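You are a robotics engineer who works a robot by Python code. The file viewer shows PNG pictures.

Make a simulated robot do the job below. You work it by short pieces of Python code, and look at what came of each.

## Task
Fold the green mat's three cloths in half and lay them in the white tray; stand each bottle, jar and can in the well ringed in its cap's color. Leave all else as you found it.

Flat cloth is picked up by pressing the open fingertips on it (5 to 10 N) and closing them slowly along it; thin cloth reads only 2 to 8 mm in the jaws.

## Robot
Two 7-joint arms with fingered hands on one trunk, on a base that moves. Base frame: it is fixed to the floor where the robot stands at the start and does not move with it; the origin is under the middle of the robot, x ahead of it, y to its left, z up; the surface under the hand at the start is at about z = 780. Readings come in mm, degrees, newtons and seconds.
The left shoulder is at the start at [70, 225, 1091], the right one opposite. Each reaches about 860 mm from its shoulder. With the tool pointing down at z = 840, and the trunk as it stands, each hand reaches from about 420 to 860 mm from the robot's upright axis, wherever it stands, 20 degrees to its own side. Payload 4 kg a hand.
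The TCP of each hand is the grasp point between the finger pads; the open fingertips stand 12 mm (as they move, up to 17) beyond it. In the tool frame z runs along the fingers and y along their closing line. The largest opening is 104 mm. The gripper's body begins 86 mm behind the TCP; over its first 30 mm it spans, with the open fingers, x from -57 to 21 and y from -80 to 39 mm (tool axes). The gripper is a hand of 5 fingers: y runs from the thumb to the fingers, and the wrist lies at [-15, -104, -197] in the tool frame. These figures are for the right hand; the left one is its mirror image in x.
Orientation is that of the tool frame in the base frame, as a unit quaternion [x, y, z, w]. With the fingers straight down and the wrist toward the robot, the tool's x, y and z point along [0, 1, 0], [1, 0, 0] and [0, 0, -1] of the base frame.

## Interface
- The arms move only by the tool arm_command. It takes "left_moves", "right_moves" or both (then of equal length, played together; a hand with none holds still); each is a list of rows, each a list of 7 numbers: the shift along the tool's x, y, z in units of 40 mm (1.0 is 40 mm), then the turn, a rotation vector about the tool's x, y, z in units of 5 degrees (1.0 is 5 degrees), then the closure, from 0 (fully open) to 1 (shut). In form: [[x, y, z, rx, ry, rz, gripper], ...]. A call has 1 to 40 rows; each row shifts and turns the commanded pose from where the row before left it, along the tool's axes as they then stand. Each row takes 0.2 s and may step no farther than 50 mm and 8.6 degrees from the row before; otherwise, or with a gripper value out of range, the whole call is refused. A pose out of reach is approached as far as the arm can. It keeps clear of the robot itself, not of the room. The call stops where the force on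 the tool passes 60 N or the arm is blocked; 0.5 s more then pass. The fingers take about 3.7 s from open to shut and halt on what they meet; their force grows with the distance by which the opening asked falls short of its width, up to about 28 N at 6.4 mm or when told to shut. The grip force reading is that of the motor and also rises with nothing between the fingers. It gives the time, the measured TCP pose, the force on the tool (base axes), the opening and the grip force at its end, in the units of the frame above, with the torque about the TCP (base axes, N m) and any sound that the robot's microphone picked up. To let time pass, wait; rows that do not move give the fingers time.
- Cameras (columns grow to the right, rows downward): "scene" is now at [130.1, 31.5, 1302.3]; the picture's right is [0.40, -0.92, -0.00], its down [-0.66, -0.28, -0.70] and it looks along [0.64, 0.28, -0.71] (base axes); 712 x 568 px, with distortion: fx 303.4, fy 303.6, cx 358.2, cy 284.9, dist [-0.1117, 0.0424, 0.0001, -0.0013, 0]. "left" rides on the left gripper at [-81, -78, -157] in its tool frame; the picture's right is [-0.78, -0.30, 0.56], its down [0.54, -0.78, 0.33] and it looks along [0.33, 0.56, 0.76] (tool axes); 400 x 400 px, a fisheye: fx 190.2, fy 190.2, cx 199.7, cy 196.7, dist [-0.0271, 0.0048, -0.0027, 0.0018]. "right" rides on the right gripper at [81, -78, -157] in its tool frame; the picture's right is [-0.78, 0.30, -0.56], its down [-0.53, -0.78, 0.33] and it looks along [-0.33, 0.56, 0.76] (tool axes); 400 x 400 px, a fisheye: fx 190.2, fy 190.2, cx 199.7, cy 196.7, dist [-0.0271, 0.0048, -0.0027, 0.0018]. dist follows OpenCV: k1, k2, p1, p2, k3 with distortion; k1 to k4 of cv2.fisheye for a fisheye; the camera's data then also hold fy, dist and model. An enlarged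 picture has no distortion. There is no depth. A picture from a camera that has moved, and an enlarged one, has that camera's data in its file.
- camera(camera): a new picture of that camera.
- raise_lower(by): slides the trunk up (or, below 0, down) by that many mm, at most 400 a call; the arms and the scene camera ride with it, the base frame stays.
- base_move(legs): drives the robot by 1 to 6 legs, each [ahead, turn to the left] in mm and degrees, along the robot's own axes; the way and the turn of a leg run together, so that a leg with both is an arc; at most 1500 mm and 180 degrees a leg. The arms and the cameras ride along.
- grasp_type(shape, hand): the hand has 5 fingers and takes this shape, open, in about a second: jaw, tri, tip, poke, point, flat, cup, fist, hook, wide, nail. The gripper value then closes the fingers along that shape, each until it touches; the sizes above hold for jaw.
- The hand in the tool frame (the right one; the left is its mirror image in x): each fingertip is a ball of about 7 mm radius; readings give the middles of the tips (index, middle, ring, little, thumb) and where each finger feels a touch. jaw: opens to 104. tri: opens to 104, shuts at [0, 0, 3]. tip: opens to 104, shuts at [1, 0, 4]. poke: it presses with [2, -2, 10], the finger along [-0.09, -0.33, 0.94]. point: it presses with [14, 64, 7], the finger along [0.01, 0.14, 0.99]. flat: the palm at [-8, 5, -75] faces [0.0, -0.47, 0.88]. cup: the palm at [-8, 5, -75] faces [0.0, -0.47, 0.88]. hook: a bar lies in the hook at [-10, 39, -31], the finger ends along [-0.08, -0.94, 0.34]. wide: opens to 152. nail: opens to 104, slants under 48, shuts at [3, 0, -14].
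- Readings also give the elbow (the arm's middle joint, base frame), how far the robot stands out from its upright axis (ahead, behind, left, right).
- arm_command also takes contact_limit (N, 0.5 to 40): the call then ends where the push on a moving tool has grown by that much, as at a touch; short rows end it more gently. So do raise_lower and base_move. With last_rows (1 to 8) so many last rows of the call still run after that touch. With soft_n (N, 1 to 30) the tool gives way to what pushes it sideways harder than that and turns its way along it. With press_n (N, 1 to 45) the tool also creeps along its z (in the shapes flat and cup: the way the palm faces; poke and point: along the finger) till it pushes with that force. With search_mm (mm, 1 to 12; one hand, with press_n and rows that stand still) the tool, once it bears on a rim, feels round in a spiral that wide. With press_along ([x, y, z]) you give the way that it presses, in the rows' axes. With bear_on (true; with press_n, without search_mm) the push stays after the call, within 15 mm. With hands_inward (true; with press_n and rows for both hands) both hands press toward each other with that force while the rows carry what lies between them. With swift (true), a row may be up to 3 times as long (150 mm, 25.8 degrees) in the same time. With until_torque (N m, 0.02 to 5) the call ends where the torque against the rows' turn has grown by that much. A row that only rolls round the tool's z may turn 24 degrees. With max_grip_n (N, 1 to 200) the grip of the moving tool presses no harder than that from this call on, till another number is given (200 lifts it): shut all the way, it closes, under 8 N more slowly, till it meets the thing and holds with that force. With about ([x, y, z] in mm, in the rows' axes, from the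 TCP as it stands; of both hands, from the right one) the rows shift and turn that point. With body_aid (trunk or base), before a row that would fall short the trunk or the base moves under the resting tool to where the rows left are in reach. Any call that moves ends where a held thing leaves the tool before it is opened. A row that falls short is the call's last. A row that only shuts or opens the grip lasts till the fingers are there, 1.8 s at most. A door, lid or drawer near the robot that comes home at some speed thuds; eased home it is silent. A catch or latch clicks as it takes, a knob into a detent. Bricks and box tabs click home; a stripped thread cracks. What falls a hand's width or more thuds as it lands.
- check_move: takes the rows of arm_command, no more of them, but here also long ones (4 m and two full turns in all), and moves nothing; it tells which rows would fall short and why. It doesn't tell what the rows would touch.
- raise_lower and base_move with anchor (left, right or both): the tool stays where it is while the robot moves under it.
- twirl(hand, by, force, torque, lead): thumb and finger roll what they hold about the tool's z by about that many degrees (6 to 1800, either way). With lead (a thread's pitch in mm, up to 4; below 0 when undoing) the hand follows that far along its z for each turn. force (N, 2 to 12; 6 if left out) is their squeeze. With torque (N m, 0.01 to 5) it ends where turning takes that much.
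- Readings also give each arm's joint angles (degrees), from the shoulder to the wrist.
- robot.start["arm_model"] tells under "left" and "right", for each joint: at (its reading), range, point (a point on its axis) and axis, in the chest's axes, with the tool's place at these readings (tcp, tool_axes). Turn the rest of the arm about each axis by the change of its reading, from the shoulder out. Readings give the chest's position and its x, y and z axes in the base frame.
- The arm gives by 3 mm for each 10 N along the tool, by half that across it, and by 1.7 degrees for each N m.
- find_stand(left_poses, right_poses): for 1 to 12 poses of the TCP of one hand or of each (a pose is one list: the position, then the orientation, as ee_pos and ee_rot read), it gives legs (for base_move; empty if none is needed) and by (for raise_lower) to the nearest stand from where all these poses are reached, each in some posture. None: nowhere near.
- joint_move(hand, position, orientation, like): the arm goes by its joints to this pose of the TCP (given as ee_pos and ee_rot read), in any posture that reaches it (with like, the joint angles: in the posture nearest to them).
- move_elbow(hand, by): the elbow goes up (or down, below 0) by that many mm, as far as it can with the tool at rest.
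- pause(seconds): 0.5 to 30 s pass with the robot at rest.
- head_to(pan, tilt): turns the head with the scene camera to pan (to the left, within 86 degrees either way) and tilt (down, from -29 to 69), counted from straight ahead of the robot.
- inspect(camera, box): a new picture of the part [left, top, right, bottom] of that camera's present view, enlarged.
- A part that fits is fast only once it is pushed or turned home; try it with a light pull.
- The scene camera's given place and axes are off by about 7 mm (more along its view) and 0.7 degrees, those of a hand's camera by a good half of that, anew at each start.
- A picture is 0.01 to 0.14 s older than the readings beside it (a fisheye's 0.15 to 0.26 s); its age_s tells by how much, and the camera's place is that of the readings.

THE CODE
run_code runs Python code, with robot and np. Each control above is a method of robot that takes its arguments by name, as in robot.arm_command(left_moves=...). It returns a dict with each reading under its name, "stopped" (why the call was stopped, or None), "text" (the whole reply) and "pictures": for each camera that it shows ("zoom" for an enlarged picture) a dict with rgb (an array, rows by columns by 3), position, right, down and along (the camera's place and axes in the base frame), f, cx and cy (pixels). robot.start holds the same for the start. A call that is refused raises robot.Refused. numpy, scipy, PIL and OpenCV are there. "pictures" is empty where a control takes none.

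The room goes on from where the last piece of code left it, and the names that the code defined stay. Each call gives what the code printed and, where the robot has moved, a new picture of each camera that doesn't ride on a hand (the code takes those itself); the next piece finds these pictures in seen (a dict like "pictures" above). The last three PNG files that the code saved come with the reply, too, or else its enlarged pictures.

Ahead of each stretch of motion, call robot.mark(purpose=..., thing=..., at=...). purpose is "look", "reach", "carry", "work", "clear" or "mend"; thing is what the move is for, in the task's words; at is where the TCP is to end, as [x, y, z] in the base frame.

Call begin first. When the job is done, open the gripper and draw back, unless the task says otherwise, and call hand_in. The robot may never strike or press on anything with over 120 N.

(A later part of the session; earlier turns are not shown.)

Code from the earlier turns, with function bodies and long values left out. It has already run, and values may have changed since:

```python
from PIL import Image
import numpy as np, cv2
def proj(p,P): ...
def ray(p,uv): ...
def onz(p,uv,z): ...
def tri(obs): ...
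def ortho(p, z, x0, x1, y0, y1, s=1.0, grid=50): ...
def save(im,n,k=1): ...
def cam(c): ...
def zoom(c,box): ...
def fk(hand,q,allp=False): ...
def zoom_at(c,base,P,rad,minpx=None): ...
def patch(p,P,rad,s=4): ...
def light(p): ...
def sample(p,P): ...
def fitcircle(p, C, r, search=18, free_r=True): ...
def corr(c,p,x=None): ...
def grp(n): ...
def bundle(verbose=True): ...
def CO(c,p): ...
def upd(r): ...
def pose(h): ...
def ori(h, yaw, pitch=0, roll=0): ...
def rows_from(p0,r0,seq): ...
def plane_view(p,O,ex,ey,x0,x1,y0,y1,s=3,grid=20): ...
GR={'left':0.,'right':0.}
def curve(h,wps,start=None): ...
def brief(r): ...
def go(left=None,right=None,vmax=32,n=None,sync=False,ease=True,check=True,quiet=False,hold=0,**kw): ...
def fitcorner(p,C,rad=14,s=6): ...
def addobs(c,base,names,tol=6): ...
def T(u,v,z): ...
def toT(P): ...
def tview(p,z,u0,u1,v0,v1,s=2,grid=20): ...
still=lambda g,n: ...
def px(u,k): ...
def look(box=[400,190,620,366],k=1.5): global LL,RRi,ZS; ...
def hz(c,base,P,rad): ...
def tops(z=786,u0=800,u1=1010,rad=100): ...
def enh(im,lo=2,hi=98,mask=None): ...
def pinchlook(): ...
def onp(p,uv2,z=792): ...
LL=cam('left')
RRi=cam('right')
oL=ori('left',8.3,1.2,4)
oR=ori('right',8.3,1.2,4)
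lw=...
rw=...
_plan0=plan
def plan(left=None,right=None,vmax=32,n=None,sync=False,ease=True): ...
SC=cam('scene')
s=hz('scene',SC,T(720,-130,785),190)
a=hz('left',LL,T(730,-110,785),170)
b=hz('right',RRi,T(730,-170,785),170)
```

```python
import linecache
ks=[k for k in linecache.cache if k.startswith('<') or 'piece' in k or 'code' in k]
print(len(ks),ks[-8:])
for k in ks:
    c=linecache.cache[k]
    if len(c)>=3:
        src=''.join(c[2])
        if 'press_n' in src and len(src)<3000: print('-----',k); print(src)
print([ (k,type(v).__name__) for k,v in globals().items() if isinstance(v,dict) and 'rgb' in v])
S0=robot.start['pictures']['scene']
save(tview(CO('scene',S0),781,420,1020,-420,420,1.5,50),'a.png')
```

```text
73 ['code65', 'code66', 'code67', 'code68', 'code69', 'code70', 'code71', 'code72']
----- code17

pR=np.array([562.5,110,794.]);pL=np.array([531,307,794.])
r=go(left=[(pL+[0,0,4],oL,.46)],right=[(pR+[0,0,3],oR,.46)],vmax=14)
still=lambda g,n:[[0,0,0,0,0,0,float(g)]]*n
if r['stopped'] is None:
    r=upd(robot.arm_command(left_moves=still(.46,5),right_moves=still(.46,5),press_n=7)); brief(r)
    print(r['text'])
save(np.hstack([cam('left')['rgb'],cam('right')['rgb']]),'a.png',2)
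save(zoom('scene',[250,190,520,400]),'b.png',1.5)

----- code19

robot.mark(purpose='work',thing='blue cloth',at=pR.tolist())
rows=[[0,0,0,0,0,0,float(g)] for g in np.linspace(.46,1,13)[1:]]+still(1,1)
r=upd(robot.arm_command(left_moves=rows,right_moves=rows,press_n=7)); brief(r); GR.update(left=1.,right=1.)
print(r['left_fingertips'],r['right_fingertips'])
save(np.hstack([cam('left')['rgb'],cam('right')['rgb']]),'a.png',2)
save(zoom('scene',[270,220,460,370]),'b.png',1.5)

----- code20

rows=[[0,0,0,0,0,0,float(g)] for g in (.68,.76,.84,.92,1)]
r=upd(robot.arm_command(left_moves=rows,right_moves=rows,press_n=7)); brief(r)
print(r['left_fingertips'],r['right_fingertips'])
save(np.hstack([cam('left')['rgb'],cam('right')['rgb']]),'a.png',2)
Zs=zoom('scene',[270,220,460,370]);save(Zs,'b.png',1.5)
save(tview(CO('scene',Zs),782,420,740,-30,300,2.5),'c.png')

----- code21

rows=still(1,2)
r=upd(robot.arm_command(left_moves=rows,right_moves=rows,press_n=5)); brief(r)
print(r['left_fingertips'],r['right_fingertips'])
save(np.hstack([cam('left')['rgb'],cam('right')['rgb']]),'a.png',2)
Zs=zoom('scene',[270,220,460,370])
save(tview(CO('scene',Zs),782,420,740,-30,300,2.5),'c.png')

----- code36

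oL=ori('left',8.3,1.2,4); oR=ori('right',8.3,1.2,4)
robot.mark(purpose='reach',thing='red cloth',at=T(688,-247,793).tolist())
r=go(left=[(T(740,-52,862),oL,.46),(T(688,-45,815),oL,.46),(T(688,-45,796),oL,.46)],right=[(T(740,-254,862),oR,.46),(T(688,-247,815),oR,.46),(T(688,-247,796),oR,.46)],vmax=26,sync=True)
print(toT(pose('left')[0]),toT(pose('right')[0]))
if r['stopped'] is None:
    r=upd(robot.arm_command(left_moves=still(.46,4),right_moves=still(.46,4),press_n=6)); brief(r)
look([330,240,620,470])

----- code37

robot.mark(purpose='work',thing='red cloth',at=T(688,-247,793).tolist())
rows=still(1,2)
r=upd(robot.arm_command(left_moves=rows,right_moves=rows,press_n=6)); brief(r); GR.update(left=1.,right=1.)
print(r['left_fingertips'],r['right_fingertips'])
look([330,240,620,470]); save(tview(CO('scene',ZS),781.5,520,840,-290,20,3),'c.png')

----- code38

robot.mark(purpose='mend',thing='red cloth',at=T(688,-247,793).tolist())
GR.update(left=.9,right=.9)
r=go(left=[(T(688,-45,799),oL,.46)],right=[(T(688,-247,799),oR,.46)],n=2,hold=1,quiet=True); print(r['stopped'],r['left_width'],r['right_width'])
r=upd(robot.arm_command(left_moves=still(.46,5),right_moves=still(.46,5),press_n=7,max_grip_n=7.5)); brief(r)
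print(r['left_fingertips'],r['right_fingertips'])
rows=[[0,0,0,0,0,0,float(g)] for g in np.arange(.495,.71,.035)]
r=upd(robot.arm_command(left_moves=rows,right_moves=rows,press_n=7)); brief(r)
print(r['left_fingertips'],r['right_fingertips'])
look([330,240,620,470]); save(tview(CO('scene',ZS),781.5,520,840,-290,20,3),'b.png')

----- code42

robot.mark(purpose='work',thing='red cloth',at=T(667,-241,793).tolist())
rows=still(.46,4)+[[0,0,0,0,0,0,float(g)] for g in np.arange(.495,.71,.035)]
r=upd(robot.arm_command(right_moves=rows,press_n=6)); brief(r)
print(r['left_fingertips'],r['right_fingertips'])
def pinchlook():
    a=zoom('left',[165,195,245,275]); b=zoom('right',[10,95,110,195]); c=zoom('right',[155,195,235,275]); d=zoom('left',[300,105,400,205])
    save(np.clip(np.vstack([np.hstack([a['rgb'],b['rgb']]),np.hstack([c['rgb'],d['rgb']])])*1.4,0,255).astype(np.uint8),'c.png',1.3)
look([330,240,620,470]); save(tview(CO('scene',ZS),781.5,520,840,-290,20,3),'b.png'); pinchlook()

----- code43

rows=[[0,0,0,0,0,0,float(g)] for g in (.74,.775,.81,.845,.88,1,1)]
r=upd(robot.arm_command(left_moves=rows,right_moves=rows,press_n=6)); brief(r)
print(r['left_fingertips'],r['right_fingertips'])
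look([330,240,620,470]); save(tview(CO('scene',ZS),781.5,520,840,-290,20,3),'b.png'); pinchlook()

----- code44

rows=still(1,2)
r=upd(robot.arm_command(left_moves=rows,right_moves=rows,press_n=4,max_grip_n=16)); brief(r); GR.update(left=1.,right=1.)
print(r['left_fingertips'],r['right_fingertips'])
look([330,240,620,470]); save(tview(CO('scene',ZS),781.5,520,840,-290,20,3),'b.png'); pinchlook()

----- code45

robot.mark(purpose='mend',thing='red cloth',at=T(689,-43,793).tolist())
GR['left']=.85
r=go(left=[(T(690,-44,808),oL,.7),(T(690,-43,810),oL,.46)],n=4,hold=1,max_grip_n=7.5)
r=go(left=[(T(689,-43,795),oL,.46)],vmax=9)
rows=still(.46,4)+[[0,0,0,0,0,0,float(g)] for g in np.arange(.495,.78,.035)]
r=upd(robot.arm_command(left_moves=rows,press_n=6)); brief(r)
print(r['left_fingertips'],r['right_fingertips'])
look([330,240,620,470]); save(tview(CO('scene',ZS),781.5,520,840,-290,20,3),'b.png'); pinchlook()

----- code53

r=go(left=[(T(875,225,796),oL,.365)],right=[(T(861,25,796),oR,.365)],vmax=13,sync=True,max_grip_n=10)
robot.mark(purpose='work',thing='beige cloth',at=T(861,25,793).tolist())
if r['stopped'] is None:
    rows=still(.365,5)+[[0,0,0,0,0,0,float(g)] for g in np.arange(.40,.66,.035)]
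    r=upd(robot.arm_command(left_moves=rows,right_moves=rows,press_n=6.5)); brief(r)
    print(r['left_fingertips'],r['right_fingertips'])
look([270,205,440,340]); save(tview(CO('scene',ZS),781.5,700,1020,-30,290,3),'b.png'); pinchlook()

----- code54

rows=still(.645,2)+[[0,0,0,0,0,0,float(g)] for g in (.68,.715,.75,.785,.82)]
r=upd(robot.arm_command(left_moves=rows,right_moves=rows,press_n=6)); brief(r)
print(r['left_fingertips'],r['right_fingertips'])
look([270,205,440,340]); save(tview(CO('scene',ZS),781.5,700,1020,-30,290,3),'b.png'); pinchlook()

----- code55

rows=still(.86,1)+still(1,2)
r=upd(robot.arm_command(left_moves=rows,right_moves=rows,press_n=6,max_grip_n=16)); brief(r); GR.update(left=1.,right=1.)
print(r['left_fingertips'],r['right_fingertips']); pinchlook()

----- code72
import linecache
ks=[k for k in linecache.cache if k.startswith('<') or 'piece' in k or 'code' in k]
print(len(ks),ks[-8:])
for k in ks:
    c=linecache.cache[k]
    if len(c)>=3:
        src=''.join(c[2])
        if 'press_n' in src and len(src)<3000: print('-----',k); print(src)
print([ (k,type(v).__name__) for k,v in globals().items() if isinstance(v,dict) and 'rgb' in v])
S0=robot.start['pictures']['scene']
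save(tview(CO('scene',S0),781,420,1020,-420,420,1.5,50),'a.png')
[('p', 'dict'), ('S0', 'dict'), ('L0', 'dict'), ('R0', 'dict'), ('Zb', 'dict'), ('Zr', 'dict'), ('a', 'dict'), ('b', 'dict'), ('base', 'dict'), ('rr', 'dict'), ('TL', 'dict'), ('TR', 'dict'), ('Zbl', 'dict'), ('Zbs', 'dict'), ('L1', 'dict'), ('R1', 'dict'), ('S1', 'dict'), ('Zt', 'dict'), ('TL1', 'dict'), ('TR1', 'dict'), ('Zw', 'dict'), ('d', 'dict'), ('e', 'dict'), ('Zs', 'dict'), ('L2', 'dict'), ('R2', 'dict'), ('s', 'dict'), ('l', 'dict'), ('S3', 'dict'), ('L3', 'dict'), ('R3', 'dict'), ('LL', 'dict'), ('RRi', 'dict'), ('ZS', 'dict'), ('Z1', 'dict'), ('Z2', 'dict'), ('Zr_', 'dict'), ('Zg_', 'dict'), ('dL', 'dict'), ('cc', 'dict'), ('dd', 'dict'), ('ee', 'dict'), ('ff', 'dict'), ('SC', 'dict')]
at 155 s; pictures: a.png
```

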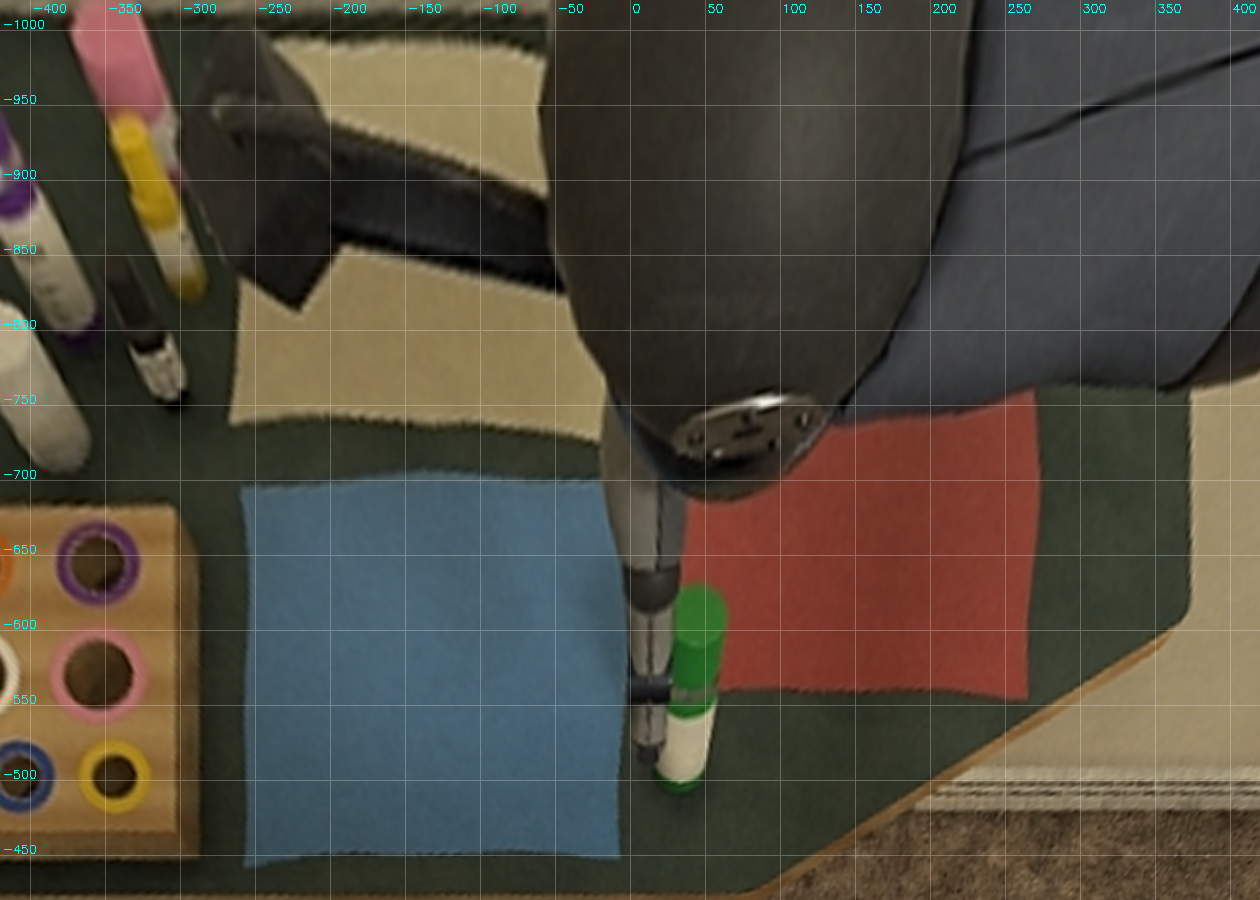

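```python
oR2=ori('right',-4.5,1.2,4)
pR=T(671.3,-220.2,812)
robot.mark(purpose='mend',thing='beige cloth',at=pR.tolist())
GR.update(left=.96,right=.96)
r=go(left=[(T(766,-41,801),oL,.76)],right=[(T(765,-240,799),oR,.76)],n=4,hold=1,max_grip_n=7.5)
if r['stopped'] is None:
    r=go(left=[(T(758,-38,832),oL,.66),(T(725,-12,856),oL,.635),(T(690,8,858),oL,.635)],
         right=[(T(757,-240,830),oR,.66),(T(705,-229,838),ori('right',0,1.2,4),.635),(pR,oR2,.635)],vmax=22,sync=True)
look([330,240,620,470])
save(tview(CO('scene',ZS),782,580,830,-320,60,3),'b.png')
b=hz('right',RRi,T(690,-190,785),130)
save(tview(b,782,580,830,-320,60,3),'c.png')
```

```text
t 156.2 stopped: None
  left [763.5, 69.8, 801.2] F [1.1, 0.3, -0.9] w 23.1 gf 0.0 q [88, 33, -106, 112, 42, -73, 102] elbow [581.0, 391.0, 1076.0]
  right [791.6, -127.2, 799.1] F [-0.5, -1.0, -0.9] w 23.8 gf 0.0 q [75, 42, -89, 108, -138, 65, -111] elbow [547.0, -430.0, 1024.0]
  | left joints allow a turn about the tool's z of: [60.0, -100.0]
  | right joints allow a turn about the tool's z of: [310.0, -40.0]
t 158.5 stopped: None
  left [682.2, 107.4, 858.2] F [0.2, -0.7, -0.4] w 35.7 gf 0.0 q [93, 44, -104, 133, 46, -83, 104] elbow [545.0, 442.0, 1103.0]
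  right [695.7, -122.0, 811.6] F [-0.3, -3.2, -0.4] w 37.1 gf 0.0 q [73, 43, -90, 128, -146, 86, -88] elbow [542.0, -433.0, 1017.0]
  | left joints allow a turn about the tool's z of: [250.0, -80.0]
  | right joints allow a turn about the tool's z of: [290.0, -60.0]
at 159 s; pictures: scene, a.png, b.png, c.png
```

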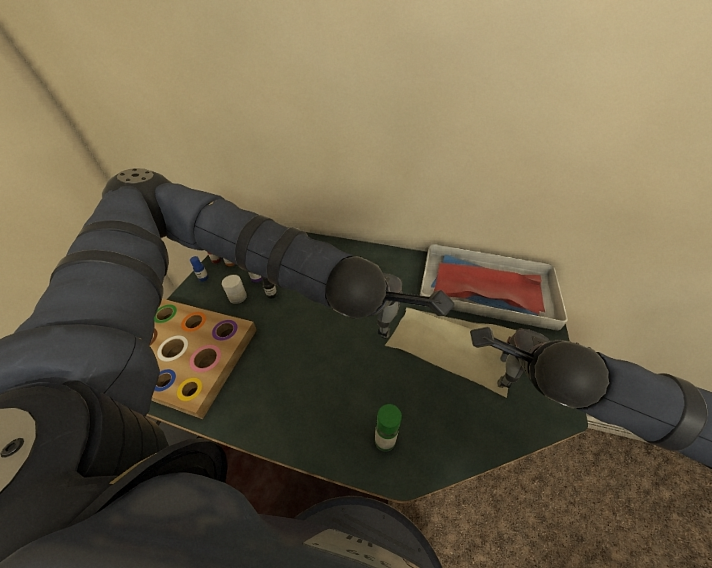

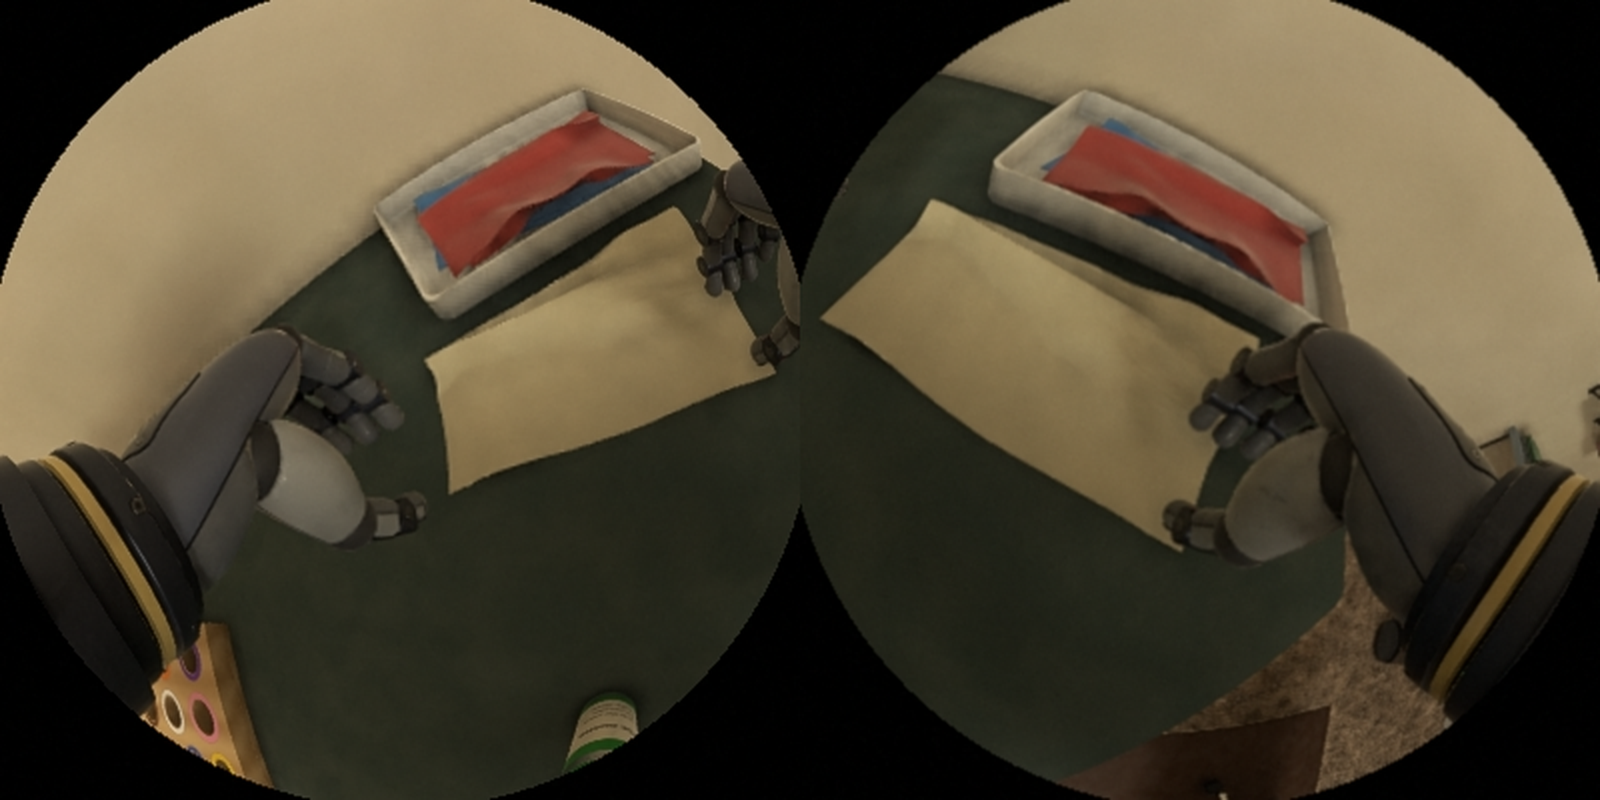

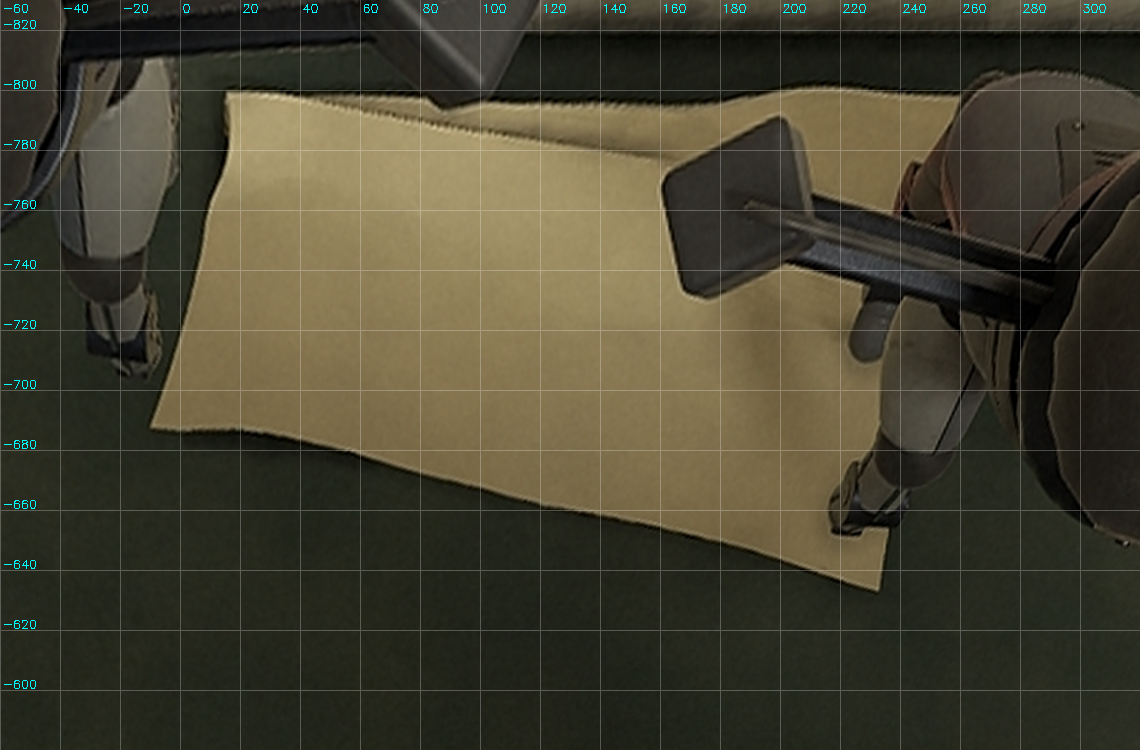

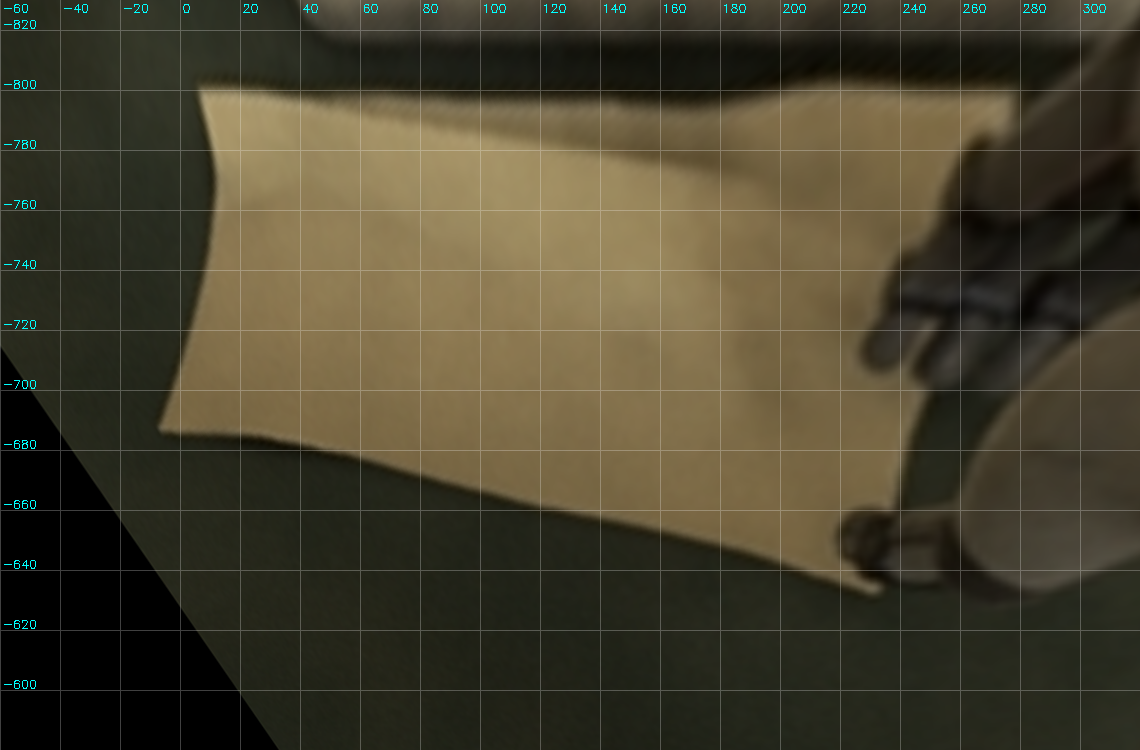

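```python
robot.mark(purpose='mend',thing='beige cloth',at=T(671,-220,793).tolist())
r=go(right=[(T(670.8,-220.2,795.5),oR2,.635)],vmax=10,max_grip_n=10)
if r['stopped'] is None:
    rows=still(.635,5)+[[0,0,0,0,0,0,float(g)] for g in np.arange(.67,.86,.035)]
    r=upd(robot.arm_command(right_moves=rows,press_n=6)); brief(r); GR['right']=.845
    print(r['right_fingertips'])
look([330,240,620,470]); save(tview(CO('scene',ZS),782,580,830,-320,60,3),'b.png')
c=zoom('right',[150,185,250,285]); d=hz('left',LL,pose('right')[0],50)
save(np.clip(np.hstack([c['rgb'],np.array(Image.fromarray(d['rgb']).resize(c['rgb'].shape[1::-1]))])*1.4,0,255).astype(np.uint8),'c.png',1.5)
```

```text
t 159.4 stopped: None
  left [682.4, 107.3, 858.2] F [0.1, -0.7, -0.4] w 35.7 gf 0.0 q [94, 44, -104, 133, 46, -83, 104] elbow [545.0, 441.0, 1103.0]
  right [695.9, -120.8, 795.6] F [-0.2, -2.2, -0.1] w 37.1 gf 0.1 q [71, 42, -91, 127, -147, 86, -87] elbow [542.0, -430.0, 1009.0]
  | right joints allow a turn about the tool's z of: [290.0, -60.0]
t 162.7 stopped: stopped in row 10 (right hand): the held thing left the tool; the commanded pose is now the measured one
  left [681.4, 106.6, 858.6] F [0.1, -0.8, -0.1] w 35.7 gf 0.0 q [94, 44, -104, 133, 46, -83, 105] elbow [546.0, 441.0, 1103.0]
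  right [696.9, -120.7, 792.0] F [-0.5, -0.9, -1.4] w 19.0 gf 9.9 q [71, 42, -91, 126, -148, 86, -87] elbow [541.0, -430.0, 1007.0]
  | left_mean force: [-0.19, -0.8, -0.2]
  | right_mean force: [1.46, -2.77, 4.65]
  | right joints allow a turn about the tool's z of: [290.0, -60.0]
  | stopped in row 10 (right hand): the held thing left the tool; the commanded pose is now the measured one
[[6.2, 12.1, 3.3], [-10.6, 18.4, 3.1], [-27.8, 14.2, 0.2], [-42.7, 16.3, -12.3], [1.6, -6.7, -0.9]]
at 163 s; pictures: scene, a.png, b.png, c.png
```

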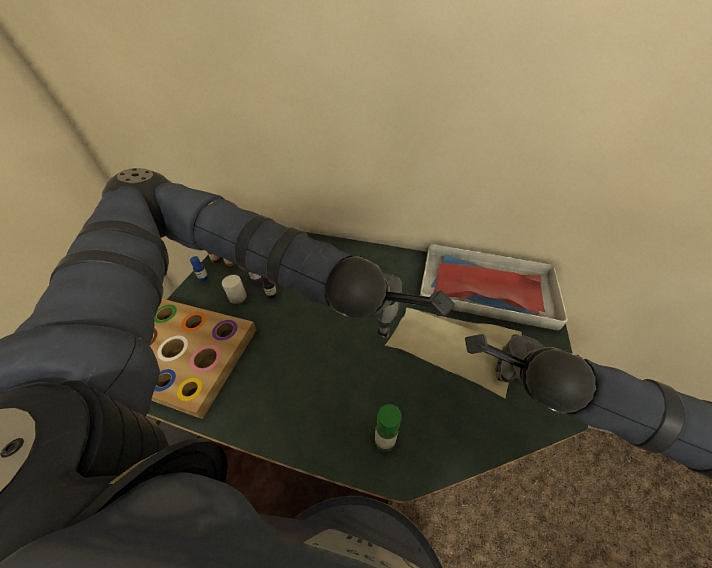

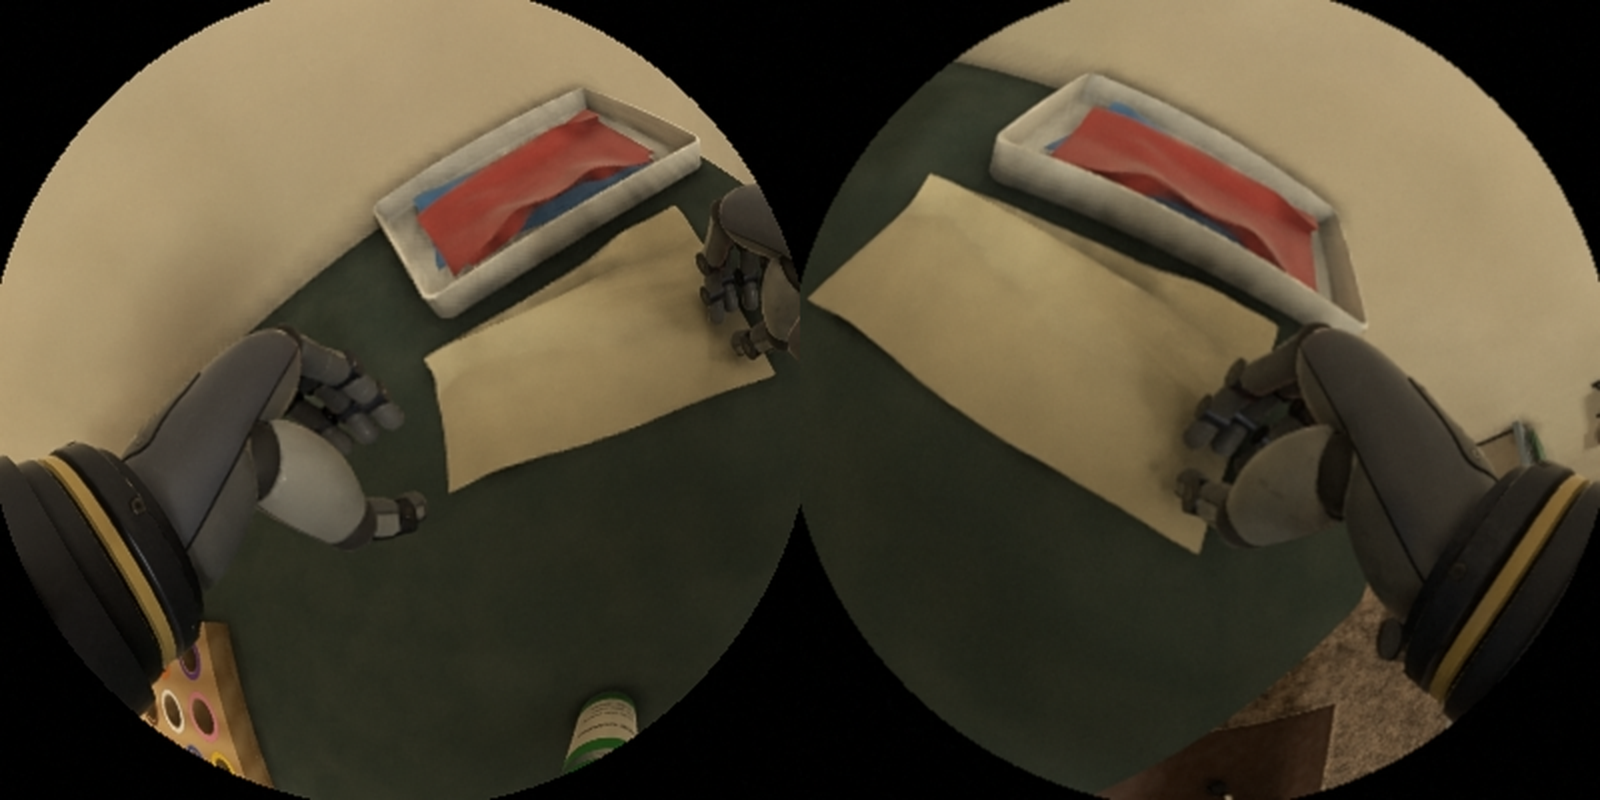

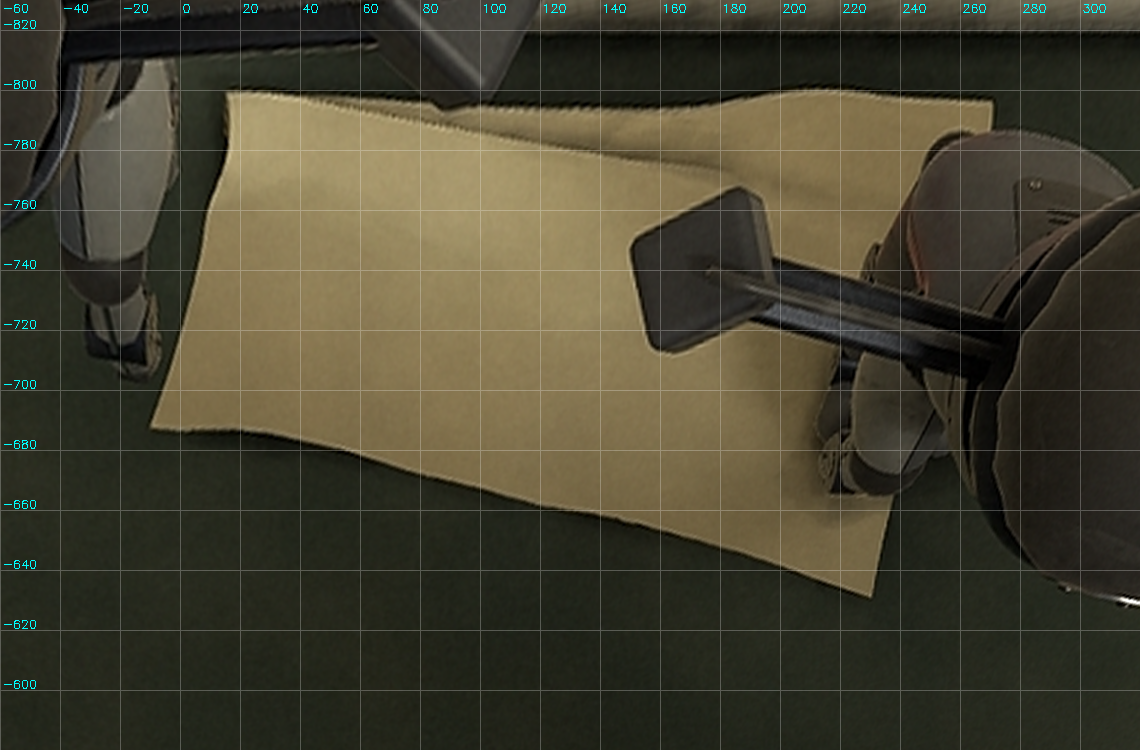

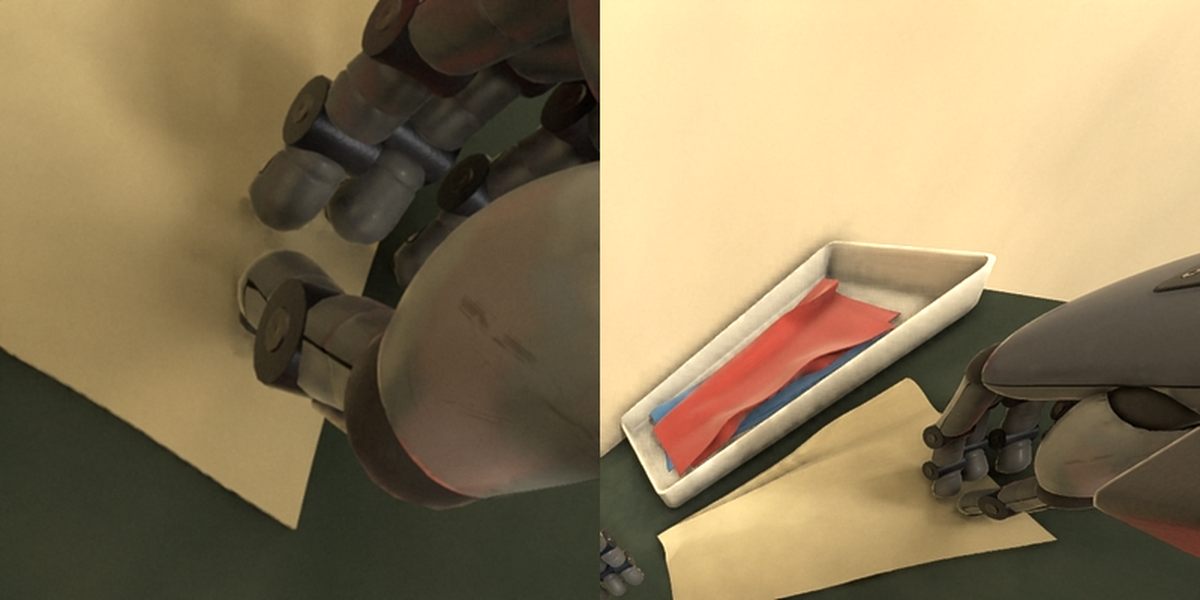

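```python
print(r['text'])
print({k:v for k,v in robot.start.items() if 'fingertips' in k or 'width' in k})
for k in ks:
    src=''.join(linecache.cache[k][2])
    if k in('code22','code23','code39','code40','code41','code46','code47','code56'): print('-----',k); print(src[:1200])
```

```text
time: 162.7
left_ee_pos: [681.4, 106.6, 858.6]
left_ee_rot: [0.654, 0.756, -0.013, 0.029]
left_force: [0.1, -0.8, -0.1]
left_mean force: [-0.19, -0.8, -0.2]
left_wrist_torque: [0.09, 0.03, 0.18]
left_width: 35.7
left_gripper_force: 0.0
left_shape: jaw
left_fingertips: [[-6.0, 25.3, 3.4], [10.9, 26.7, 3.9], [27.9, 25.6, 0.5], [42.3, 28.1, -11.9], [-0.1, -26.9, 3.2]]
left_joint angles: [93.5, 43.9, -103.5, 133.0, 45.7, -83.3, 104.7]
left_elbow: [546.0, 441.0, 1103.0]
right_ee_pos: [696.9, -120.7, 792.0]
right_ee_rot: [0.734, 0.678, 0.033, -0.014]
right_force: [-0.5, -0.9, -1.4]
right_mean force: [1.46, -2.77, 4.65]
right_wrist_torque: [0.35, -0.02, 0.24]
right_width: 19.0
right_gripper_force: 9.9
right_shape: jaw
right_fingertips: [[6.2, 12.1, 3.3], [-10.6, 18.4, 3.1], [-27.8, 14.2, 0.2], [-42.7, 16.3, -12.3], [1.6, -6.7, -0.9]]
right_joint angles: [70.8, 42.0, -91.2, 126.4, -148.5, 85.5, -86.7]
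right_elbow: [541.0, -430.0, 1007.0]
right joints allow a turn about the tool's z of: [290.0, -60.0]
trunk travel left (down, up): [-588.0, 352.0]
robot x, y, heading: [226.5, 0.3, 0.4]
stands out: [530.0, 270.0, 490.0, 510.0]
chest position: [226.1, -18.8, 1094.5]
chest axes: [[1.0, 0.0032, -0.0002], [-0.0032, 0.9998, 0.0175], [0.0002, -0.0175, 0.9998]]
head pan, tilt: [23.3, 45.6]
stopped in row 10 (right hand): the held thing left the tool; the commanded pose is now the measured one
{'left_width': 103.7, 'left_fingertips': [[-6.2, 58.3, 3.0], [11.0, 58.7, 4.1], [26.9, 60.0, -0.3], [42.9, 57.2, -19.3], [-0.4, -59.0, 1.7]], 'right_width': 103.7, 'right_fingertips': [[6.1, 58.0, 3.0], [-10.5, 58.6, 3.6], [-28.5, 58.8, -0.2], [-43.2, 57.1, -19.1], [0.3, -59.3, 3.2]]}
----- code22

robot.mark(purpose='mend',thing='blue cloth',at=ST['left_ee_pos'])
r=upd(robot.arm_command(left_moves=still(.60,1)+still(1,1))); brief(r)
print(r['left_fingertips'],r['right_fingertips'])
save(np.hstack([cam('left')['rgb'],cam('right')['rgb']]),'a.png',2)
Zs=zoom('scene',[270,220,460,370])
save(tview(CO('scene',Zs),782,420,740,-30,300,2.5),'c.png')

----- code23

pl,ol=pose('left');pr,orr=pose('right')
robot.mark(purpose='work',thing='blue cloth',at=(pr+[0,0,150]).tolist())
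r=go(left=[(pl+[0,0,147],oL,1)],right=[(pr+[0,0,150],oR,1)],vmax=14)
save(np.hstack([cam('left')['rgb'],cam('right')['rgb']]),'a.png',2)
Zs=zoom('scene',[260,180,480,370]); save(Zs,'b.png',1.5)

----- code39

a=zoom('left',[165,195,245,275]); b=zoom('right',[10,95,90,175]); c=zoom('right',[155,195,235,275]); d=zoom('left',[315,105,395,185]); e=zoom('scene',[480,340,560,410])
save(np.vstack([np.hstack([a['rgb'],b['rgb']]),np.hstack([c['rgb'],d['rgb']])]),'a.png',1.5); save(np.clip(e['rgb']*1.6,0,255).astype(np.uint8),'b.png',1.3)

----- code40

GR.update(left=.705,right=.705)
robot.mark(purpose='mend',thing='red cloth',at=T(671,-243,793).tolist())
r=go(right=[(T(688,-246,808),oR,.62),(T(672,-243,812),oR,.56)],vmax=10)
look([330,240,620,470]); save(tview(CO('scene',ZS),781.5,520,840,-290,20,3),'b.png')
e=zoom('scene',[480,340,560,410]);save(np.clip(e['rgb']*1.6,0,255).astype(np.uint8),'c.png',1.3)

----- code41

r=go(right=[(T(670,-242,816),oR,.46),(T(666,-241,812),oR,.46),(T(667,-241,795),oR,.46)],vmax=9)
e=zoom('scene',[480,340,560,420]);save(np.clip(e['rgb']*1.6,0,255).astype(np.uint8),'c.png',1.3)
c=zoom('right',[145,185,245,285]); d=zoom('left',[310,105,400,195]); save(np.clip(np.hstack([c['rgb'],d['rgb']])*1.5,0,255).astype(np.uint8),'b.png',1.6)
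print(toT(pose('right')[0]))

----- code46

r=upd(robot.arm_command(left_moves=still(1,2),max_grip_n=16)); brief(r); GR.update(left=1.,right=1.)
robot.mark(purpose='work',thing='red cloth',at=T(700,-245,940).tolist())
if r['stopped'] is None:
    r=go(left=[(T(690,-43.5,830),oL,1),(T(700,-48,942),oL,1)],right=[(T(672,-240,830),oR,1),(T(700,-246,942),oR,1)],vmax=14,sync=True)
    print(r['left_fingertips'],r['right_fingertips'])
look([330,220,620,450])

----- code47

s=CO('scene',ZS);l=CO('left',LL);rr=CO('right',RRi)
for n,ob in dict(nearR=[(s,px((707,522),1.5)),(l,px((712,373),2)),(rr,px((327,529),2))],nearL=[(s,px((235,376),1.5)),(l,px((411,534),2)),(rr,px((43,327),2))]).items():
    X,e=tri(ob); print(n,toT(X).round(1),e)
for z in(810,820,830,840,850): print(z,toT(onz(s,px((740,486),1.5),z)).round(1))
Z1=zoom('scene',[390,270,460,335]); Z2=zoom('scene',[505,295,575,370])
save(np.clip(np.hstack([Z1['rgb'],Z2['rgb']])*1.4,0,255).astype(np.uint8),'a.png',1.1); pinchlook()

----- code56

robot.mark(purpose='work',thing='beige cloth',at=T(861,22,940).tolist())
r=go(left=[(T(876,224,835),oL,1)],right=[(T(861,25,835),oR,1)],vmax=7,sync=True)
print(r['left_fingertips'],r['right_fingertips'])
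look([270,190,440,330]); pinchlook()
at 163 s; pictures: none, as the robot has not moved
```

```python
def gather(h,P,yaw,g0,g1=.87,roll=2,drop=2.2,step=.04,nst=5,adv=.5):
    # rows that close the hand while the fingers stay where they are
    n=np.array([np.cos(np.radians(yaw)),np.sin(np.radians(yaw)),0])
    pit=lambda g:min(5,np.degrees(np.arcsin(drop/(104*(1-g)+15))))
    gs=np.arange(g0+step,g1+1e-6,step)
    seq=[(P+n*104*(g-g0)*adv,ori(h,yaw,pit(g),roll),g) for g in gs]
    return still(g0,nst)+rows_from(P,ori(h,yaw,pit(g0),roll),seq),pit(g0)
P=T(672.3,-218.8,795.5)
rows,p0=gather('right',P,-4.5,.58); print(p0,len(rows))
o=ori('right',-4.5,p0,2)
robot.mark(purpose='mend',thing='beige cloth',at=T(686,-222,793).tolist())
GR['right']=.8
r=go(right=[(T(672.3,-219.5,803),o,.68),(T(672.3,-218.8,803.5),o,.58),(P,o,.58)],n=7,hold=1,max_grip_n=10)
print(r['right_fingertips'])
if r['stopped'] is None:
    r=upd(robot.arm_command(right_moves=rows,press_n=7)); brief(r); GR['right']=rows[-1][6]
    print(r['right_fingertips'])
look([330,240,620,470]); save(tview(CO('scene',ZS),782,580,830,-320,60,3),'b.png')
c=zoom('right',[150,185,250,285]); d=zoom('left',[330,125,400,195])
save(np.clip(np.hstack([c['rgb'],d['rgb']])*1.4,0,255).astype(np.uint8),'c.png',1.5)
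```

```text
2.148607077963416 12
t 164.7 stopped: None
  left [681.3, 107.2, 858.7] F [-0.3, -0.6, -1.0] w 35.7 gf 0.0 q [94, 44, -104, 133, 46, -83, 105] elbow [545.0, 442.0, 1103.0]
  right [697.0, -119.4, 795.3] F [-0.9, 0.0, 0.4] w 40.5 gf 0.1 q [72, 40, -91, 126, -148, 88, -87] elbow [548.0, -423.0, 1008.0]
  | right joints allow a turn about the tool's z of: [290.0, -60.0]
[[5.9, 28.1, 4.5], [-10.9, 28.7, 4.0], [-28.3, 29.9, -0.5], [-42.0, 31.7, -11.8], [0.7, -29.0, 2.8]]
t 167.6 stopped: None
  left [680.4, 107.4, 859.2] F [-0.4, -0.7, -1.0] w 35.7 gf 0.1 q [94, 44, -104, 133, 46, -83, 105] elbow [545.0, 442.0, 1103.0]
  right [710.2, -119.3, 790.7] F [-3.2, -1.4, 4.8] w 18.7 gf 10.4 q [71, 40, -92, 124, -152, 86, -88] elbow [547.0, -422.0, 1005.0]
  | right joints allow a turn about the tool's z of: [290.0, -60.0]
[[6.4, 10.5, 1.8], [-11.7, 14.7, 3.2], [-28.0, 13.9, 0.1], [-42.6, 14.3, -11.8], [0.6, -8.8, -0.1]]
at 168 s; pictures: scene, a.png, b.png, c.png
```

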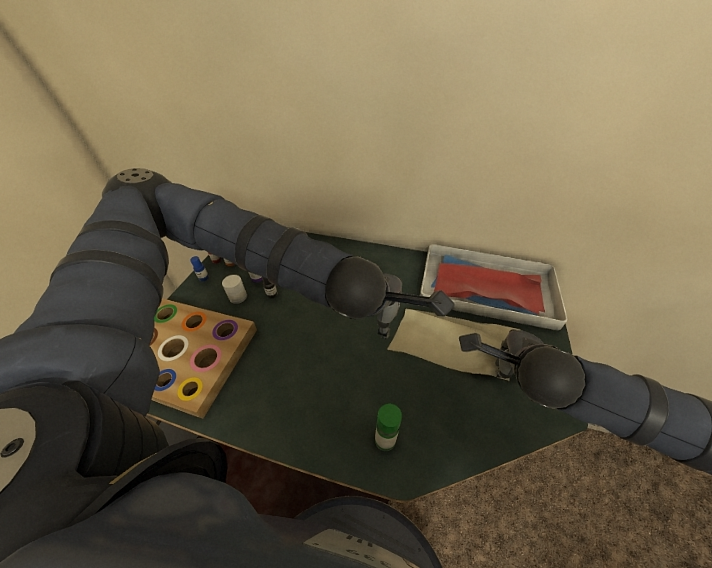

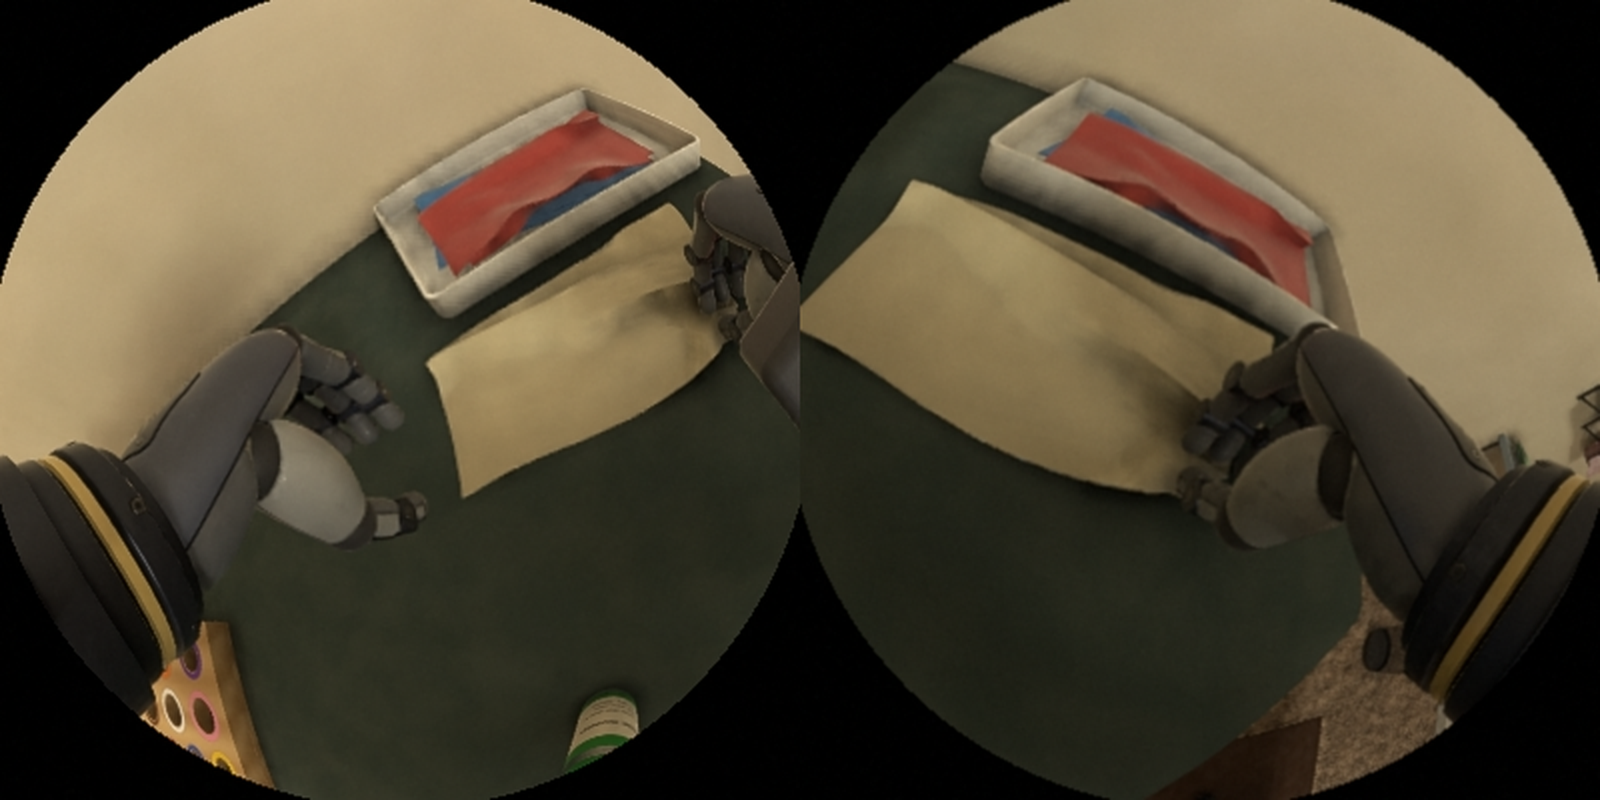

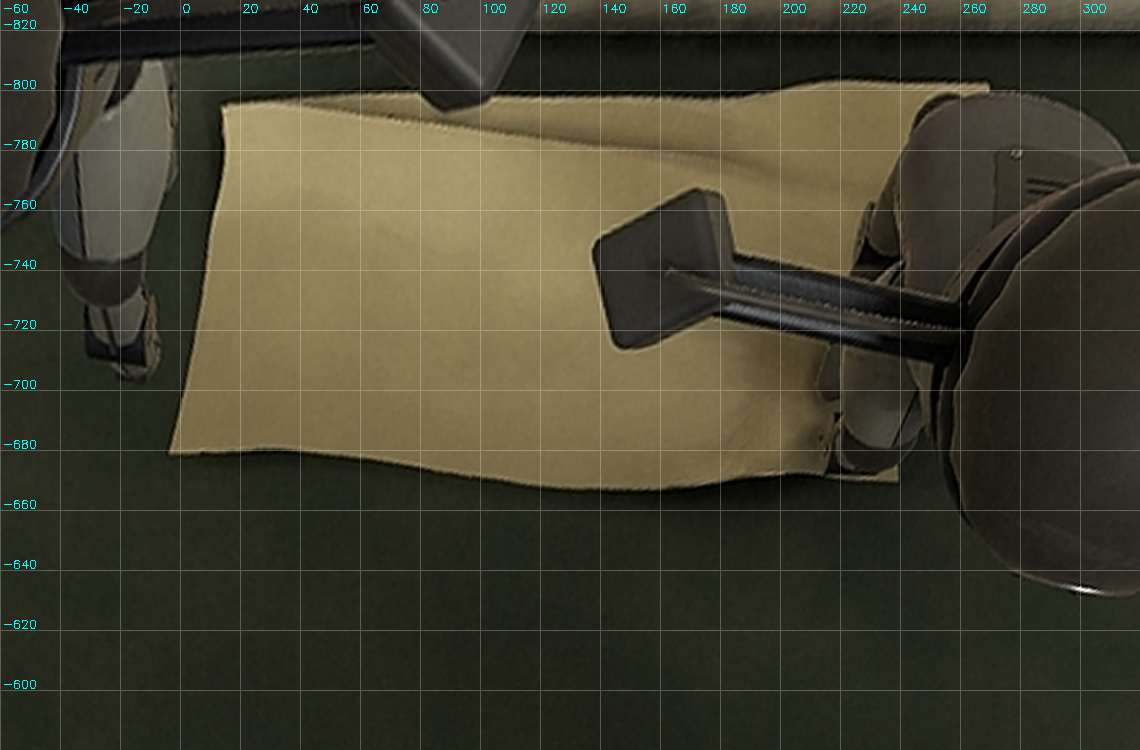

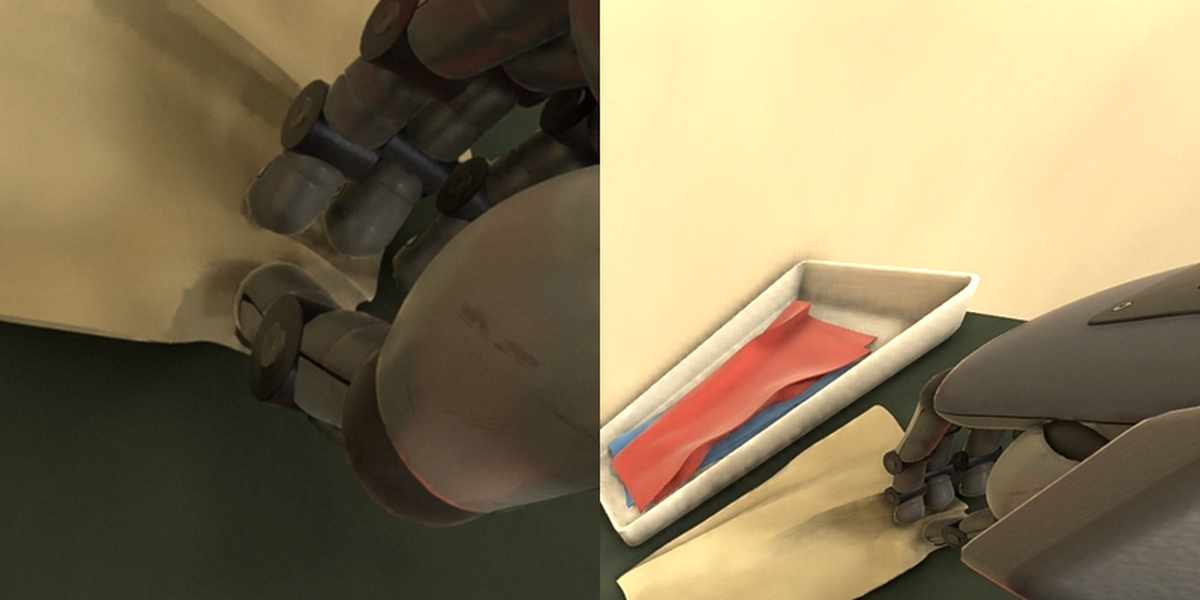

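```python
rows=[[0,.06,0,0,0,0,.9],[0,.04,0,0,0,0,1.]]+still(1,1)
r=upd(robot.arm_command(right_moves=rows,press_n=5,max_grip_n=16)); brief(r); GR['right']=1.
print(r['right_fingertips'],toT(pose('right')[0]))
look([330,240,620,470]); save(tview(CO('scene',ZS),782,580,830,-320,60,3),'b.png')
c=zoom('right',[160,195,240,275]); d=zoom('left',[340,130,395,185])
save(np.clip(np.hstack([c['rgb'],d['rgb']])*1.6,0,255).astype(np.uint8),'c.png',1.5)
```

```text
t 168.7 stopped: None
  left [680.8, 107.3, 859.1] F [-0.4, -0.2, -0.2] w 35.7 gf 0.0 q [94, 44, -104, 133, 46, -83, 105] elbow [545.0, 442.0, 1103.0]
  right [715.1, -119.6, 790.5] F [-1.4, -1.7, 3.8] w 9.9 gf 16.2 q [71, 40, -92, 124, -151, 86, -88] elbow [548.0, -421.0, 1006.0]
  | right joints allow a turn about the tool's z of: [290.0, -60.0]
[[5.7, 9.7, 2.6], [-11.3, 9.2, 1.9], [-27.7, 7.7, 0.5], [-42.6, 10.3, -12.2], [0.7, -4.0, -0.3]] [ 690.34489012 -221.57640371  790.5       ]
at 169 s; pictures: scene, a.png, b.png, c.png
```

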